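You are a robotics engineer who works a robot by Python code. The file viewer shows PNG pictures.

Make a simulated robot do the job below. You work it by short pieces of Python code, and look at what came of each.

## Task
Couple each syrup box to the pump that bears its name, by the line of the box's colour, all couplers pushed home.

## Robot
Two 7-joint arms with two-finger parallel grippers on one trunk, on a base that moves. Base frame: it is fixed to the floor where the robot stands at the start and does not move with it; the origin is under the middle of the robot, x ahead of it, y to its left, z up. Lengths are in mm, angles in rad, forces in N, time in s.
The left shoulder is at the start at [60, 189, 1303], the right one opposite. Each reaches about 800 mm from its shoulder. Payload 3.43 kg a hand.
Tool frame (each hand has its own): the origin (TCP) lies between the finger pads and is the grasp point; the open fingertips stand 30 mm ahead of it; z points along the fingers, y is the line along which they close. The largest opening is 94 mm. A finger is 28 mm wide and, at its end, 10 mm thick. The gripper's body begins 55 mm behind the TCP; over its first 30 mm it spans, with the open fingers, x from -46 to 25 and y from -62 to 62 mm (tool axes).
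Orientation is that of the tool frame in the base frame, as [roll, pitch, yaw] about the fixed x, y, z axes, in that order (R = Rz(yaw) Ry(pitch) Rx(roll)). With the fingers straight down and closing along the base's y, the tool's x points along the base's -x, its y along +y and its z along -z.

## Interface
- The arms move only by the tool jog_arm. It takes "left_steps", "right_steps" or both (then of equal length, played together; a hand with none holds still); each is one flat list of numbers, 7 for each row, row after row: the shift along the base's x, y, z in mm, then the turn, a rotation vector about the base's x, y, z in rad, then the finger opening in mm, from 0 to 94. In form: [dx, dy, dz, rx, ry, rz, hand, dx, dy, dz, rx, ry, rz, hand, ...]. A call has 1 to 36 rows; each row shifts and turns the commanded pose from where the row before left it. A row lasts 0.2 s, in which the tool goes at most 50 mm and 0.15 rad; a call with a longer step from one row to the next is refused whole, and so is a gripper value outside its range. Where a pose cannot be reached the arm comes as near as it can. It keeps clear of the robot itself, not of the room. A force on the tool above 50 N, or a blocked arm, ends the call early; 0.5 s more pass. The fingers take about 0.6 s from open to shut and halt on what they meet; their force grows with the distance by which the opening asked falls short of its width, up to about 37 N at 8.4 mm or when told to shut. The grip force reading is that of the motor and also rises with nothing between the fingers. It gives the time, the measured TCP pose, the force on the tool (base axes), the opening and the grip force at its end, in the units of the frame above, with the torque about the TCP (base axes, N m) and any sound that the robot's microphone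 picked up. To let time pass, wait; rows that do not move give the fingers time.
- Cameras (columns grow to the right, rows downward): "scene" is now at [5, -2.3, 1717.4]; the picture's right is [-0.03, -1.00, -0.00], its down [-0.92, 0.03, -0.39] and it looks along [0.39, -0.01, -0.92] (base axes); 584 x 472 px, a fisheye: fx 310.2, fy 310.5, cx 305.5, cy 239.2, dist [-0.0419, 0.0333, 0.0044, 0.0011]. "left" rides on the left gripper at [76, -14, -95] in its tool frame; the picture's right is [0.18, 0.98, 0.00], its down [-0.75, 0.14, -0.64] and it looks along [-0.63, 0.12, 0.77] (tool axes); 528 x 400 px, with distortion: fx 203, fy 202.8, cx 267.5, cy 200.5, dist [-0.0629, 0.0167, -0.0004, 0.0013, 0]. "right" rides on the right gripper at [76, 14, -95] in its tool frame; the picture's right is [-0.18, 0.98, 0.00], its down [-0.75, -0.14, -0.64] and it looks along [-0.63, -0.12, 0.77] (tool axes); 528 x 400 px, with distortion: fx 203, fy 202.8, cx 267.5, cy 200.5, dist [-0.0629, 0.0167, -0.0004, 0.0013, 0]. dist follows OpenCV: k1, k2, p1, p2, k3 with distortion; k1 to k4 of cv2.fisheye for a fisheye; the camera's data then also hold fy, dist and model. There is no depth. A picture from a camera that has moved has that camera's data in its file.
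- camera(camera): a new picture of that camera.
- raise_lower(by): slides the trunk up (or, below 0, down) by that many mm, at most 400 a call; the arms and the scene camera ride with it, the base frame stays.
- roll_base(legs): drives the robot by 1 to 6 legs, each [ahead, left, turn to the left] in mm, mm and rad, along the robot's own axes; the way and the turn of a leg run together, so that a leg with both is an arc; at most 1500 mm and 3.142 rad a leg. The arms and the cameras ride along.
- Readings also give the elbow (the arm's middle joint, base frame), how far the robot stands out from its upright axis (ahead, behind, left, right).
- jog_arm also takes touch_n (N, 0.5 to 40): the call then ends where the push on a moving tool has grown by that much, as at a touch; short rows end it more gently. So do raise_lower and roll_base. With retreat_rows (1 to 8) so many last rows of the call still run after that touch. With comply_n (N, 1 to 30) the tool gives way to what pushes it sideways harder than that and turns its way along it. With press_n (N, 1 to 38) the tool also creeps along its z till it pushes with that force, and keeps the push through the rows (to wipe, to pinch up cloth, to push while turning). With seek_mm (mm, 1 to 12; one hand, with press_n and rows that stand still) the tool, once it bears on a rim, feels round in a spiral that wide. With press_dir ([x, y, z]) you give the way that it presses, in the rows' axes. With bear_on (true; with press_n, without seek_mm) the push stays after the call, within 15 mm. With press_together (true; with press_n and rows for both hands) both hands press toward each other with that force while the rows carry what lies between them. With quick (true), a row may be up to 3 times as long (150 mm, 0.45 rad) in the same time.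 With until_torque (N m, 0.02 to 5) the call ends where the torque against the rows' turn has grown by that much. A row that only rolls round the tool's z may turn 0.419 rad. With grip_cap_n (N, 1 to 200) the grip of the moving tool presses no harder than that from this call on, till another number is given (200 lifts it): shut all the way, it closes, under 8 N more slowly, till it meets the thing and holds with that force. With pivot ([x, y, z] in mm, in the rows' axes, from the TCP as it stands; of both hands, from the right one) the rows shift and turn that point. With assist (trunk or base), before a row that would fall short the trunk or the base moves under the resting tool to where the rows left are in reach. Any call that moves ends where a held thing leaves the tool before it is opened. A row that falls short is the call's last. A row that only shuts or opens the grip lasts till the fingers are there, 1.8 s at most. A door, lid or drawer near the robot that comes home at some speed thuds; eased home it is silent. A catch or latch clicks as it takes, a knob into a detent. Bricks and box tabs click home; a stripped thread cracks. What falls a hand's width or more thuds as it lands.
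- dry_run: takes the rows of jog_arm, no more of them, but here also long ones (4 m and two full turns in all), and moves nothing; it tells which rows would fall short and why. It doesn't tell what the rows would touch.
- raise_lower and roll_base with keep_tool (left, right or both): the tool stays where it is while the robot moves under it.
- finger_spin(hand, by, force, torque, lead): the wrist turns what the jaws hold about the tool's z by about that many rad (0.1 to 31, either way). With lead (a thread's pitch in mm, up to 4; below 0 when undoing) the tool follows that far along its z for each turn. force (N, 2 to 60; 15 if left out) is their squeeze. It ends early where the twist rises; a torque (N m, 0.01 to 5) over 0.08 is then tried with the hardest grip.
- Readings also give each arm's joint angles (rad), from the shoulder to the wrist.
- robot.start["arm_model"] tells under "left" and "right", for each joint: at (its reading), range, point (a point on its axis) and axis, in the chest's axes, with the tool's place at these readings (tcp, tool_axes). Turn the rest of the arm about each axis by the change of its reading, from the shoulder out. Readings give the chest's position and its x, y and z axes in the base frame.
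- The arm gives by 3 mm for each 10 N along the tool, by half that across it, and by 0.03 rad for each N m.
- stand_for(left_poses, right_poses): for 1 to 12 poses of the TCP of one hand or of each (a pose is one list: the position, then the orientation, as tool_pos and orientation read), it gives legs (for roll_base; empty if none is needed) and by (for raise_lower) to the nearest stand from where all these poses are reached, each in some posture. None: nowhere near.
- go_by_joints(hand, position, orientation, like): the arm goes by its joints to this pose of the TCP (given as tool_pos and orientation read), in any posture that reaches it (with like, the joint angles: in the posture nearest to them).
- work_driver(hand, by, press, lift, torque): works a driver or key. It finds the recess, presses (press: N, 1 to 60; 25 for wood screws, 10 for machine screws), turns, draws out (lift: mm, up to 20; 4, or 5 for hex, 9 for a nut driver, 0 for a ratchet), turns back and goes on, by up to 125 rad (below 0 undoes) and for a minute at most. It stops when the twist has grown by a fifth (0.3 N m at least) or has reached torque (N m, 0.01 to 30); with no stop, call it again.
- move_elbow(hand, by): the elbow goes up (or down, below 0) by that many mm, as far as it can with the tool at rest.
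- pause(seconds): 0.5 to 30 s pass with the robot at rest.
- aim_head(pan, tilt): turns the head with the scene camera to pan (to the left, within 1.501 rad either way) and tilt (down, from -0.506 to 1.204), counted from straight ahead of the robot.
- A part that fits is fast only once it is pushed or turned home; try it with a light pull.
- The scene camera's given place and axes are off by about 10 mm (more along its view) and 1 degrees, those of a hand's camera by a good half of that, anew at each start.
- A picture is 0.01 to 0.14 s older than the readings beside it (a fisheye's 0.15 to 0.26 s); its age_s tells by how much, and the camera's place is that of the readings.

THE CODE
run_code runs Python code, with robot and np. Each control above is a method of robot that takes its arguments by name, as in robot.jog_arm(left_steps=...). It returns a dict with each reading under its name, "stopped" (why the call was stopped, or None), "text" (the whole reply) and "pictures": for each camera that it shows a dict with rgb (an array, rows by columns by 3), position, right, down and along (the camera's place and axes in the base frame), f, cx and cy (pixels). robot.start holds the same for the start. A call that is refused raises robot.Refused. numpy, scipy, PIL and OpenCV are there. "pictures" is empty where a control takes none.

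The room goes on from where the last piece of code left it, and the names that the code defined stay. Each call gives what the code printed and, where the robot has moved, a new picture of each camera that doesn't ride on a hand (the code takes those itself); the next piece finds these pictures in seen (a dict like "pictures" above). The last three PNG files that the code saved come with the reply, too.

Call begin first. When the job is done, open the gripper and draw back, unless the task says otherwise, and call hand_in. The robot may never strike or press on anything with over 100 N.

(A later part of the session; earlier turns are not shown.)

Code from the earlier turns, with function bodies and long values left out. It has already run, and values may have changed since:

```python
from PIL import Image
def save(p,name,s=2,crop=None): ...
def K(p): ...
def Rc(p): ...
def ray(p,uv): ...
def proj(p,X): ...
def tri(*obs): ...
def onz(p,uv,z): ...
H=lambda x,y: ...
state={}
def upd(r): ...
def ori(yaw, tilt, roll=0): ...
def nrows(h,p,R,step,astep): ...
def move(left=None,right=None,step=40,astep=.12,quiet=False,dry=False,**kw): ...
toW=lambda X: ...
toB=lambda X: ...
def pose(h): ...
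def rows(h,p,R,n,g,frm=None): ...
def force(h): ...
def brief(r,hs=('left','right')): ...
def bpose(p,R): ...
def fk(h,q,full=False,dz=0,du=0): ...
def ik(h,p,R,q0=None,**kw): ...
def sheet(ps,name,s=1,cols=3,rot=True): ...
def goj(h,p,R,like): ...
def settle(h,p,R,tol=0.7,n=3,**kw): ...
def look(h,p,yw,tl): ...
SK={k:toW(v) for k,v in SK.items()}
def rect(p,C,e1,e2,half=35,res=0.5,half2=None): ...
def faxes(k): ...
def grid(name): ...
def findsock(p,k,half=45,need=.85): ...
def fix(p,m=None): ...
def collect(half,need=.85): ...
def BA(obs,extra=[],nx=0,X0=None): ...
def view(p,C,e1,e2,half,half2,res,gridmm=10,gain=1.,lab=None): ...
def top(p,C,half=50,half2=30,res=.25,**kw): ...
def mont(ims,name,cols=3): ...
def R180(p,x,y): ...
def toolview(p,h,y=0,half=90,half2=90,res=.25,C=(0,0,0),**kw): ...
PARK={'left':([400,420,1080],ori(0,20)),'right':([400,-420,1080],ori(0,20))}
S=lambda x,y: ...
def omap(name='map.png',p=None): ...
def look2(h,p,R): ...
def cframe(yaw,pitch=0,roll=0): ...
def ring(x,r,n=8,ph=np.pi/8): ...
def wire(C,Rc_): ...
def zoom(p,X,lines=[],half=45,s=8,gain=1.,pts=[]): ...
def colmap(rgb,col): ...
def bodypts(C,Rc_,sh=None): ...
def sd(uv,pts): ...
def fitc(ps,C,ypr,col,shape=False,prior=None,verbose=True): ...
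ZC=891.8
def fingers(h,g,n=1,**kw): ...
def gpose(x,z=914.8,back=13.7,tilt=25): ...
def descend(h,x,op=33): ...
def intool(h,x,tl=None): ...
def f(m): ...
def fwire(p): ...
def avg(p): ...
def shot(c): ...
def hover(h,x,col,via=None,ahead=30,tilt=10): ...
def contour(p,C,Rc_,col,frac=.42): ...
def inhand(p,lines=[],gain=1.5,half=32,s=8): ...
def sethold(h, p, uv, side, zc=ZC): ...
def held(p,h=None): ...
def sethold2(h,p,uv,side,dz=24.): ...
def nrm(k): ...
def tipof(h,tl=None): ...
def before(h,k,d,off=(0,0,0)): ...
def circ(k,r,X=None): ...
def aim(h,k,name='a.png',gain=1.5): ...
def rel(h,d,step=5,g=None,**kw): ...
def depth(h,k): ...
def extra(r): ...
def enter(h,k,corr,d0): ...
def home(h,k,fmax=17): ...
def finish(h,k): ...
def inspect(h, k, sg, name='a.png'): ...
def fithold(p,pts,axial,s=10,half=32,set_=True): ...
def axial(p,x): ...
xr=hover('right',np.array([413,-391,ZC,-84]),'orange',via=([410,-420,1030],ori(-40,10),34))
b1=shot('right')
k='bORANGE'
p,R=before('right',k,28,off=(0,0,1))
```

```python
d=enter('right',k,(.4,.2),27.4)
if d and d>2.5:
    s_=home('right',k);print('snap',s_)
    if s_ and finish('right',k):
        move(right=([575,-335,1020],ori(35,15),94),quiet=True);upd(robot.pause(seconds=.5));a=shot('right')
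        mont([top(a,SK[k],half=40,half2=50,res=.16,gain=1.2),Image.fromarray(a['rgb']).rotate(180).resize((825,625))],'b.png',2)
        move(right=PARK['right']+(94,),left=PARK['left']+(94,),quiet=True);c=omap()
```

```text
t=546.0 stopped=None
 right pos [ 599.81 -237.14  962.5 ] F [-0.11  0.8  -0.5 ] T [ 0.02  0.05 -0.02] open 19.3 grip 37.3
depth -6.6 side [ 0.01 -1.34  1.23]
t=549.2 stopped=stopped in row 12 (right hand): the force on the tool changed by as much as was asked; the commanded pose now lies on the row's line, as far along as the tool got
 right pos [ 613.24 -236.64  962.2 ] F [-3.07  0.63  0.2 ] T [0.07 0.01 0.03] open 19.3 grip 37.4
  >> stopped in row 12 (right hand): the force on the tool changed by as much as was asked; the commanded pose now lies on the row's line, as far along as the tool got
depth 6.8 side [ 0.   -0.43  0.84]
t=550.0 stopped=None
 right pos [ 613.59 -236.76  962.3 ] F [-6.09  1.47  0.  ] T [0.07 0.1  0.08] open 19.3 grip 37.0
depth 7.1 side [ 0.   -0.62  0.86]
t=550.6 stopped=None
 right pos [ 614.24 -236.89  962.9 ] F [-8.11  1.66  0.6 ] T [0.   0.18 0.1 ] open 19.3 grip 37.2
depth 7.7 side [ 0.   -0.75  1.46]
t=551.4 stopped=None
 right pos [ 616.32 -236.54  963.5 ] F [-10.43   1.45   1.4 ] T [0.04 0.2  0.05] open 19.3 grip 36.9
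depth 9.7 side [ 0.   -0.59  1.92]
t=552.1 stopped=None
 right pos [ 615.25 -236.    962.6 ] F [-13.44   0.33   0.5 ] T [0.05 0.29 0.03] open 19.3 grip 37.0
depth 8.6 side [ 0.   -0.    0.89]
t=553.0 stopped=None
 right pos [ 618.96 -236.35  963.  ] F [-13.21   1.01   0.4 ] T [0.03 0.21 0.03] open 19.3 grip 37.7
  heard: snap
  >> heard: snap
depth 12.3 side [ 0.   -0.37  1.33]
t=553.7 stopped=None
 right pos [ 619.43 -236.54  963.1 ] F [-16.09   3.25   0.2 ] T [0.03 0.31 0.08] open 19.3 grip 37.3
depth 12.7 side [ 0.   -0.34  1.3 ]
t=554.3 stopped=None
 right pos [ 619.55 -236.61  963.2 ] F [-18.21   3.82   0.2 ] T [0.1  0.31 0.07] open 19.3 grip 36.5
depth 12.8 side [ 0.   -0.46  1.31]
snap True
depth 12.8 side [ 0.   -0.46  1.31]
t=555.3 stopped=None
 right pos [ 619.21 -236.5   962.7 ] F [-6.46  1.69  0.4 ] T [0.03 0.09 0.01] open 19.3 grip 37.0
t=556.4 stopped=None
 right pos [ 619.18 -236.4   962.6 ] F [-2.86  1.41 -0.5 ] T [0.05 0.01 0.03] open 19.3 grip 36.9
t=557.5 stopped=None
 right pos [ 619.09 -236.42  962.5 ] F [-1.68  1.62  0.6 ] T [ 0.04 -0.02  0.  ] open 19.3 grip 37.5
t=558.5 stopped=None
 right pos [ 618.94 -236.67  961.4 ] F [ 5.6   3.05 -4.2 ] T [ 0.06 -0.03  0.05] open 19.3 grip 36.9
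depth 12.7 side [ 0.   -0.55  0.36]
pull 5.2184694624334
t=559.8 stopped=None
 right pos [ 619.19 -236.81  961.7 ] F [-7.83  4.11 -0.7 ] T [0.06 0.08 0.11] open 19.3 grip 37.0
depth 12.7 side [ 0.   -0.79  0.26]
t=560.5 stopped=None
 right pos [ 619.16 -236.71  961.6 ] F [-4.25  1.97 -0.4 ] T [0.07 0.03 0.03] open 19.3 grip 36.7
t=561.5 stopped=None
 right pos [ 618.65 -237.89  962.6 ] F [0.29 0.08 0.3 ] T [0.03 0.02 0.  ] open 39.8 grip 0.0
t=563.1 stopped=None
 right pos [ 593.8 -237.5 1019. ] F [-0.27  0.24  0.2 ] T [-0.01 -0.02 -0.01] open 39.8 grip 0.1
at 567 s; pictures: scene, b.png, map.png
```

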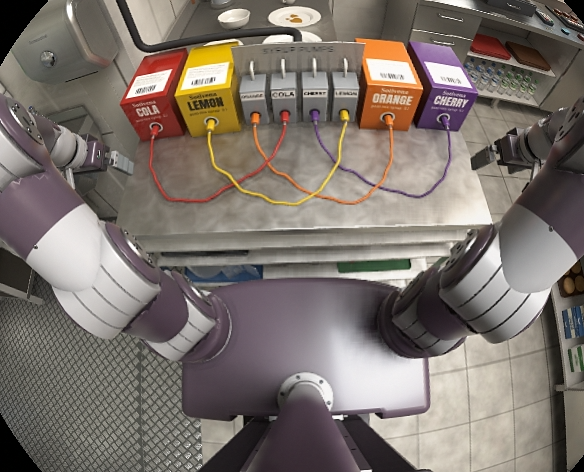

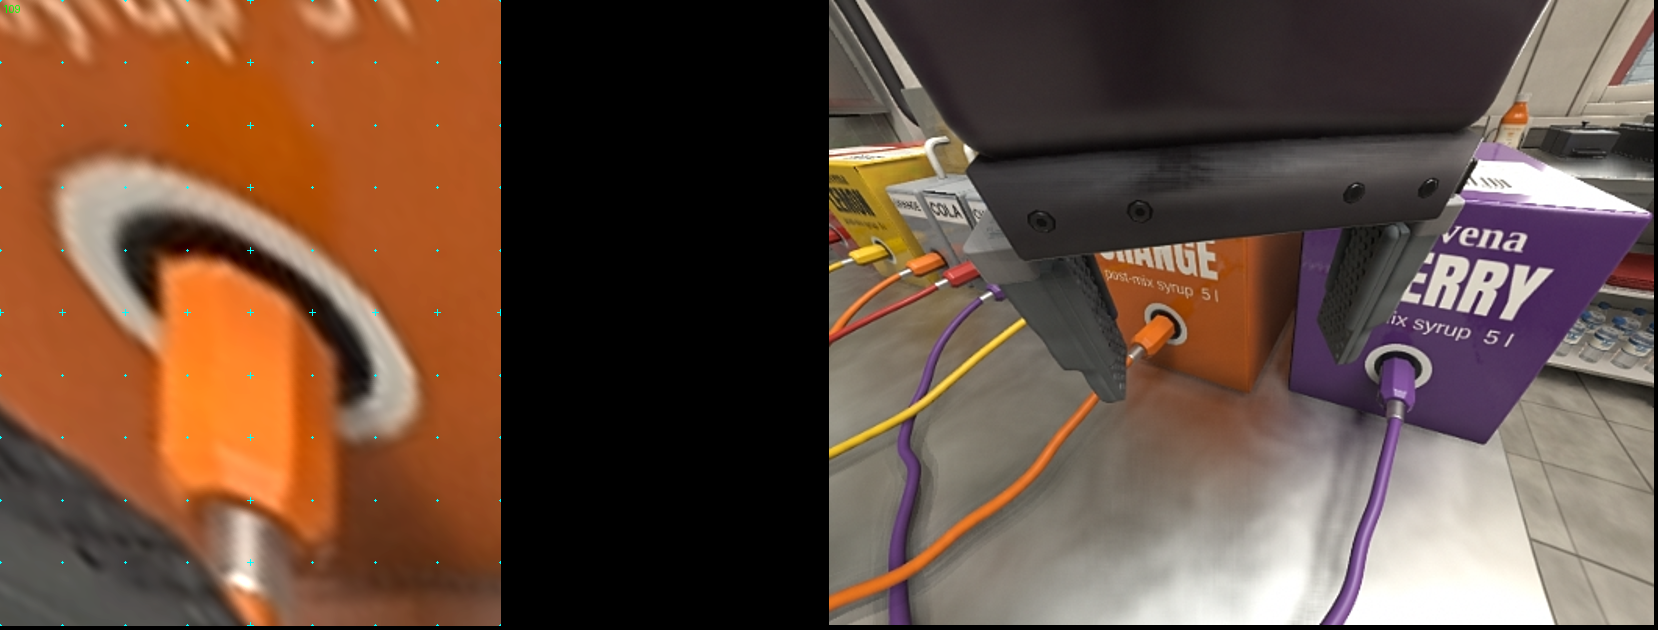

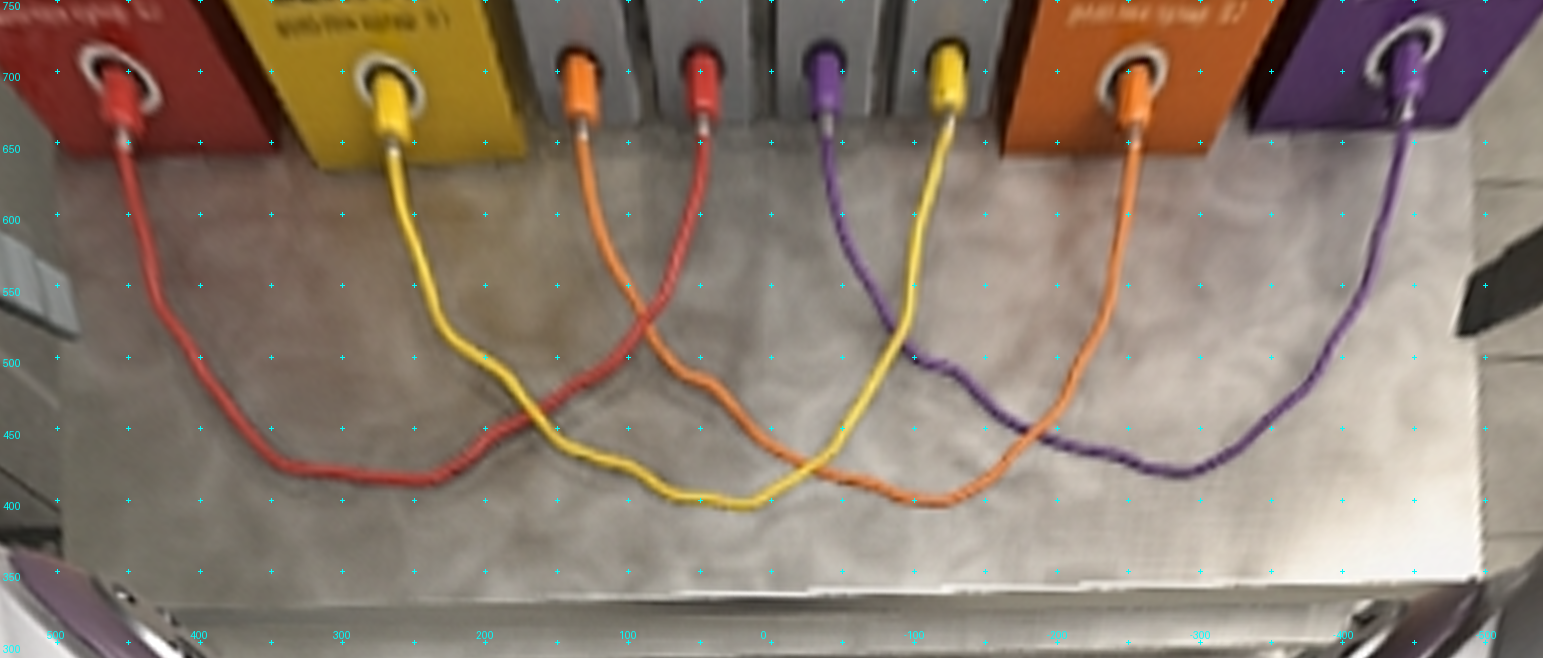

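```python
V_={}
def peek(h,p,yw,tl=15):
    move(**{h:(p,ori(yw,tl),94)},quiet=True);upd(robot.pause(seconds=.5));return shot(h)
V_['bCOLA']=peek('left',[565,345,1020],25)
V_['bLEMON']=peek('left',[565,325,1020],-35)
V_['pORANGE']=peek('left',[570,205,1020],-35)
V_['pCOLA']=peek('left',[575,125,1020],-35)
move(left=PARK['left']+(94,),quiet=True)
V_['bCHERRY']=peek('right',[575,-335,1020],-25)
V_['bORANGE']=peek('right',[570,-315,1020],35)
V_['pLEMON']=peek('right',[575,-195,1020],35)
V_['pCHERRY']=peek('right',[578,-115,1020],35)
move(right=PARK['right']+(94,),quiet=True)
mont([zoom(V_[k],SK[k]-[12,0,0],half=38,s=5,gain=1.3) for k in SK],'a.png',4)
upd(robot.pause(seconds=2));brief(state);c=shot('scene');save(c,'s.png',4,(100,30,520,260))
```

```text
t=590.6 stopped=None
 left pos [ 400.26  422.6  1079.1 ] F [ 0.82  0.01 -0.7 ] T [ 0.02 -0.03 -0.01] open 93.7 grip 0.0
 right pos [ 400.3  -417.11 1080.  ] F [ 0.33 -0.84  0.6 ] T [ 0.    0.02 -0.02] open 93.9 grip 0.0
  heard: snap
at 591 s; pictures: scene, a.png, s.png
```

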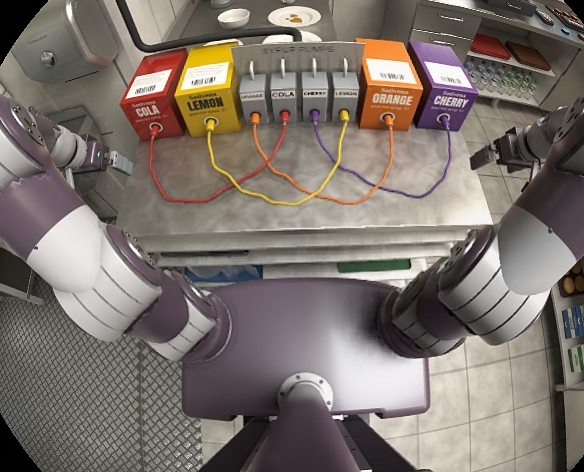

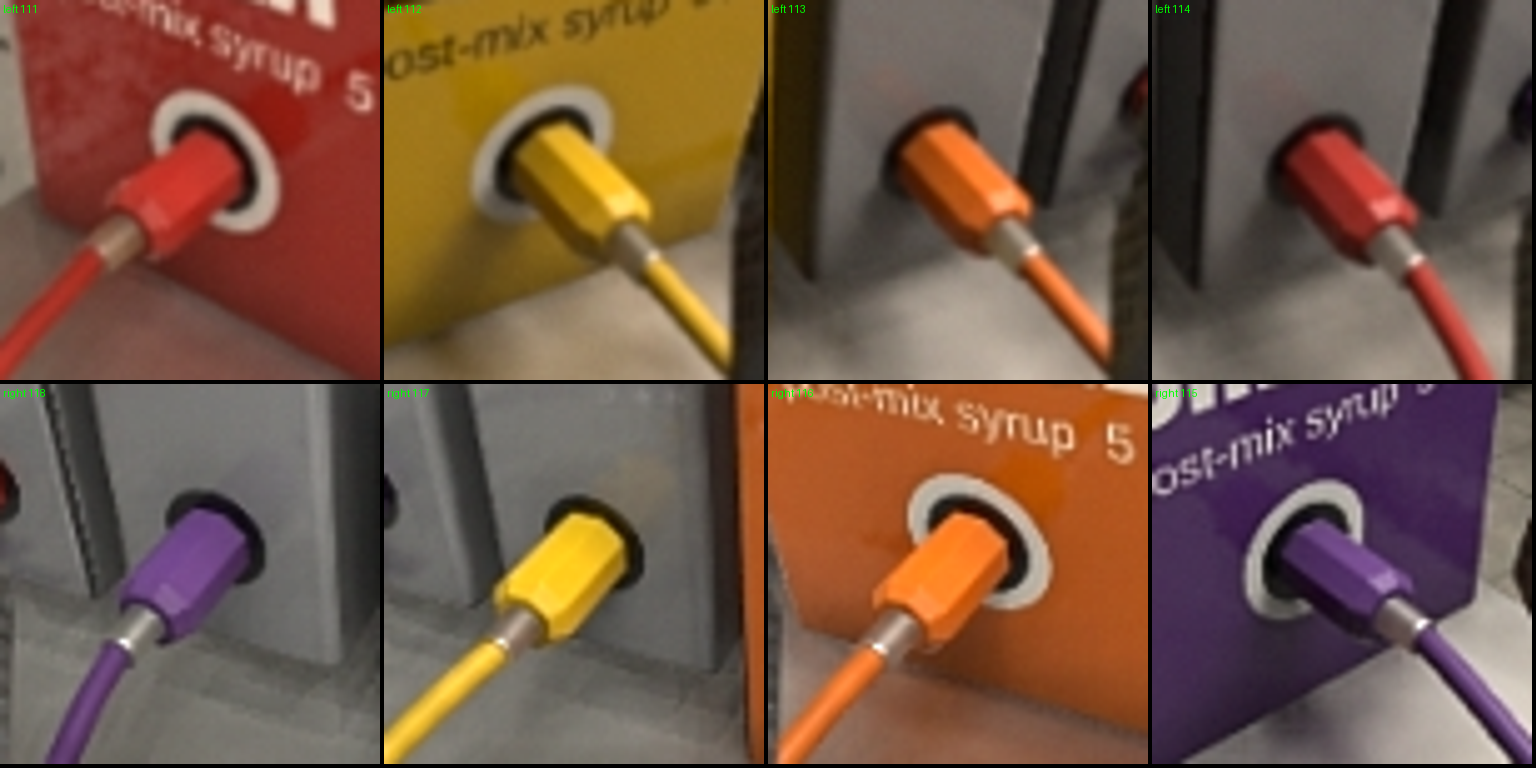

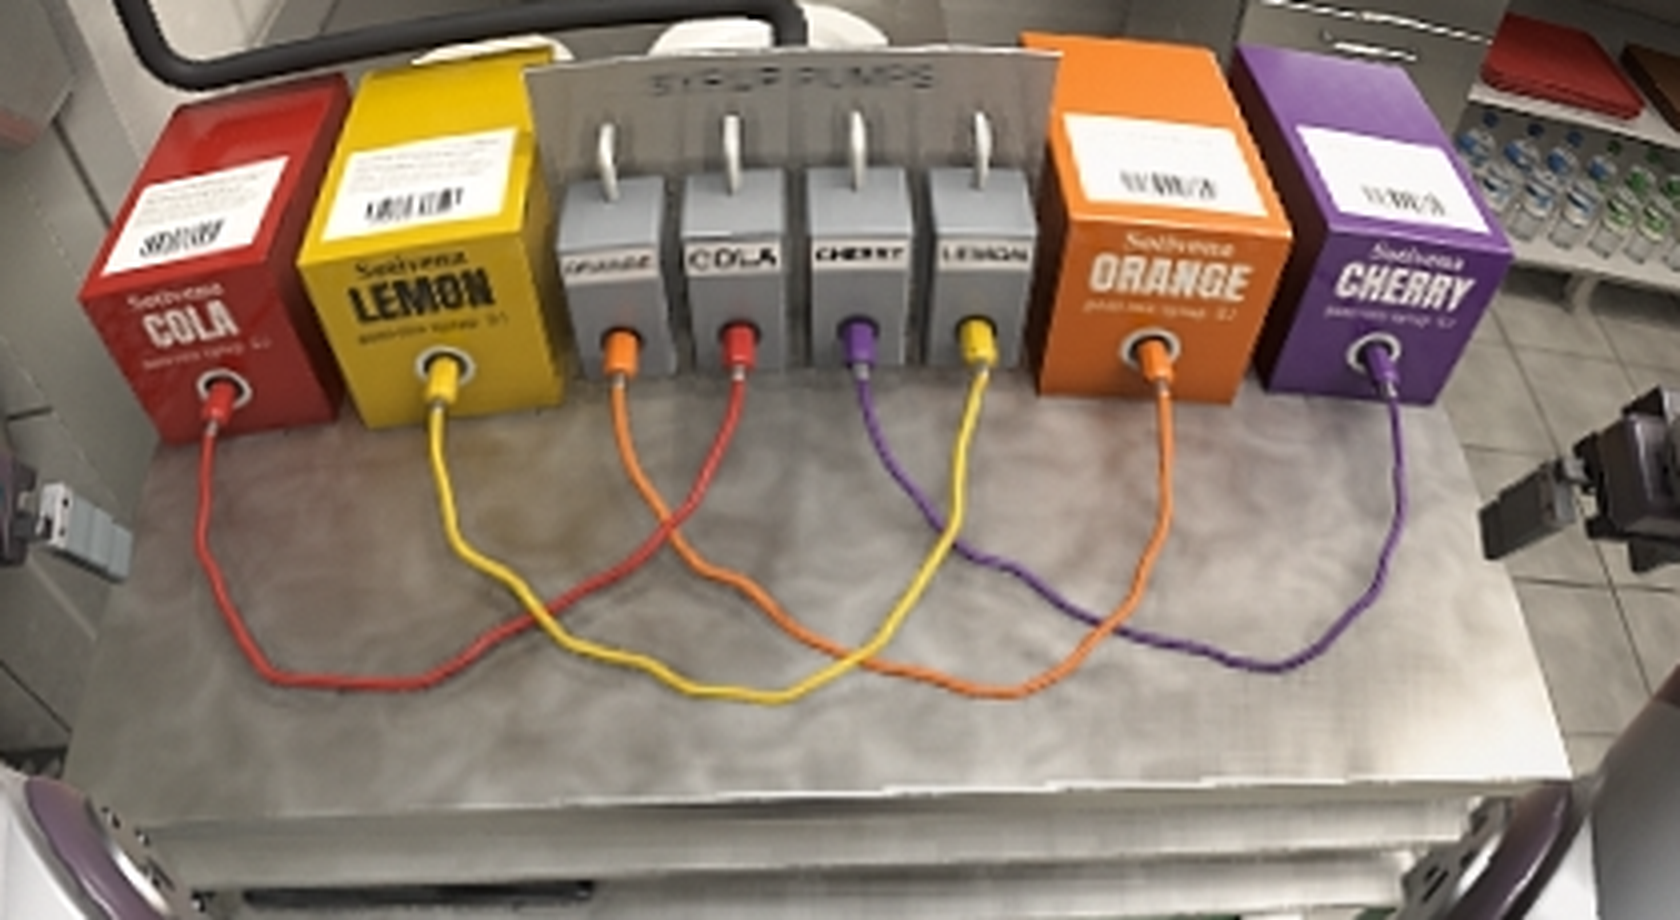

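Request:
hand_in()

```text
Handed in.
```

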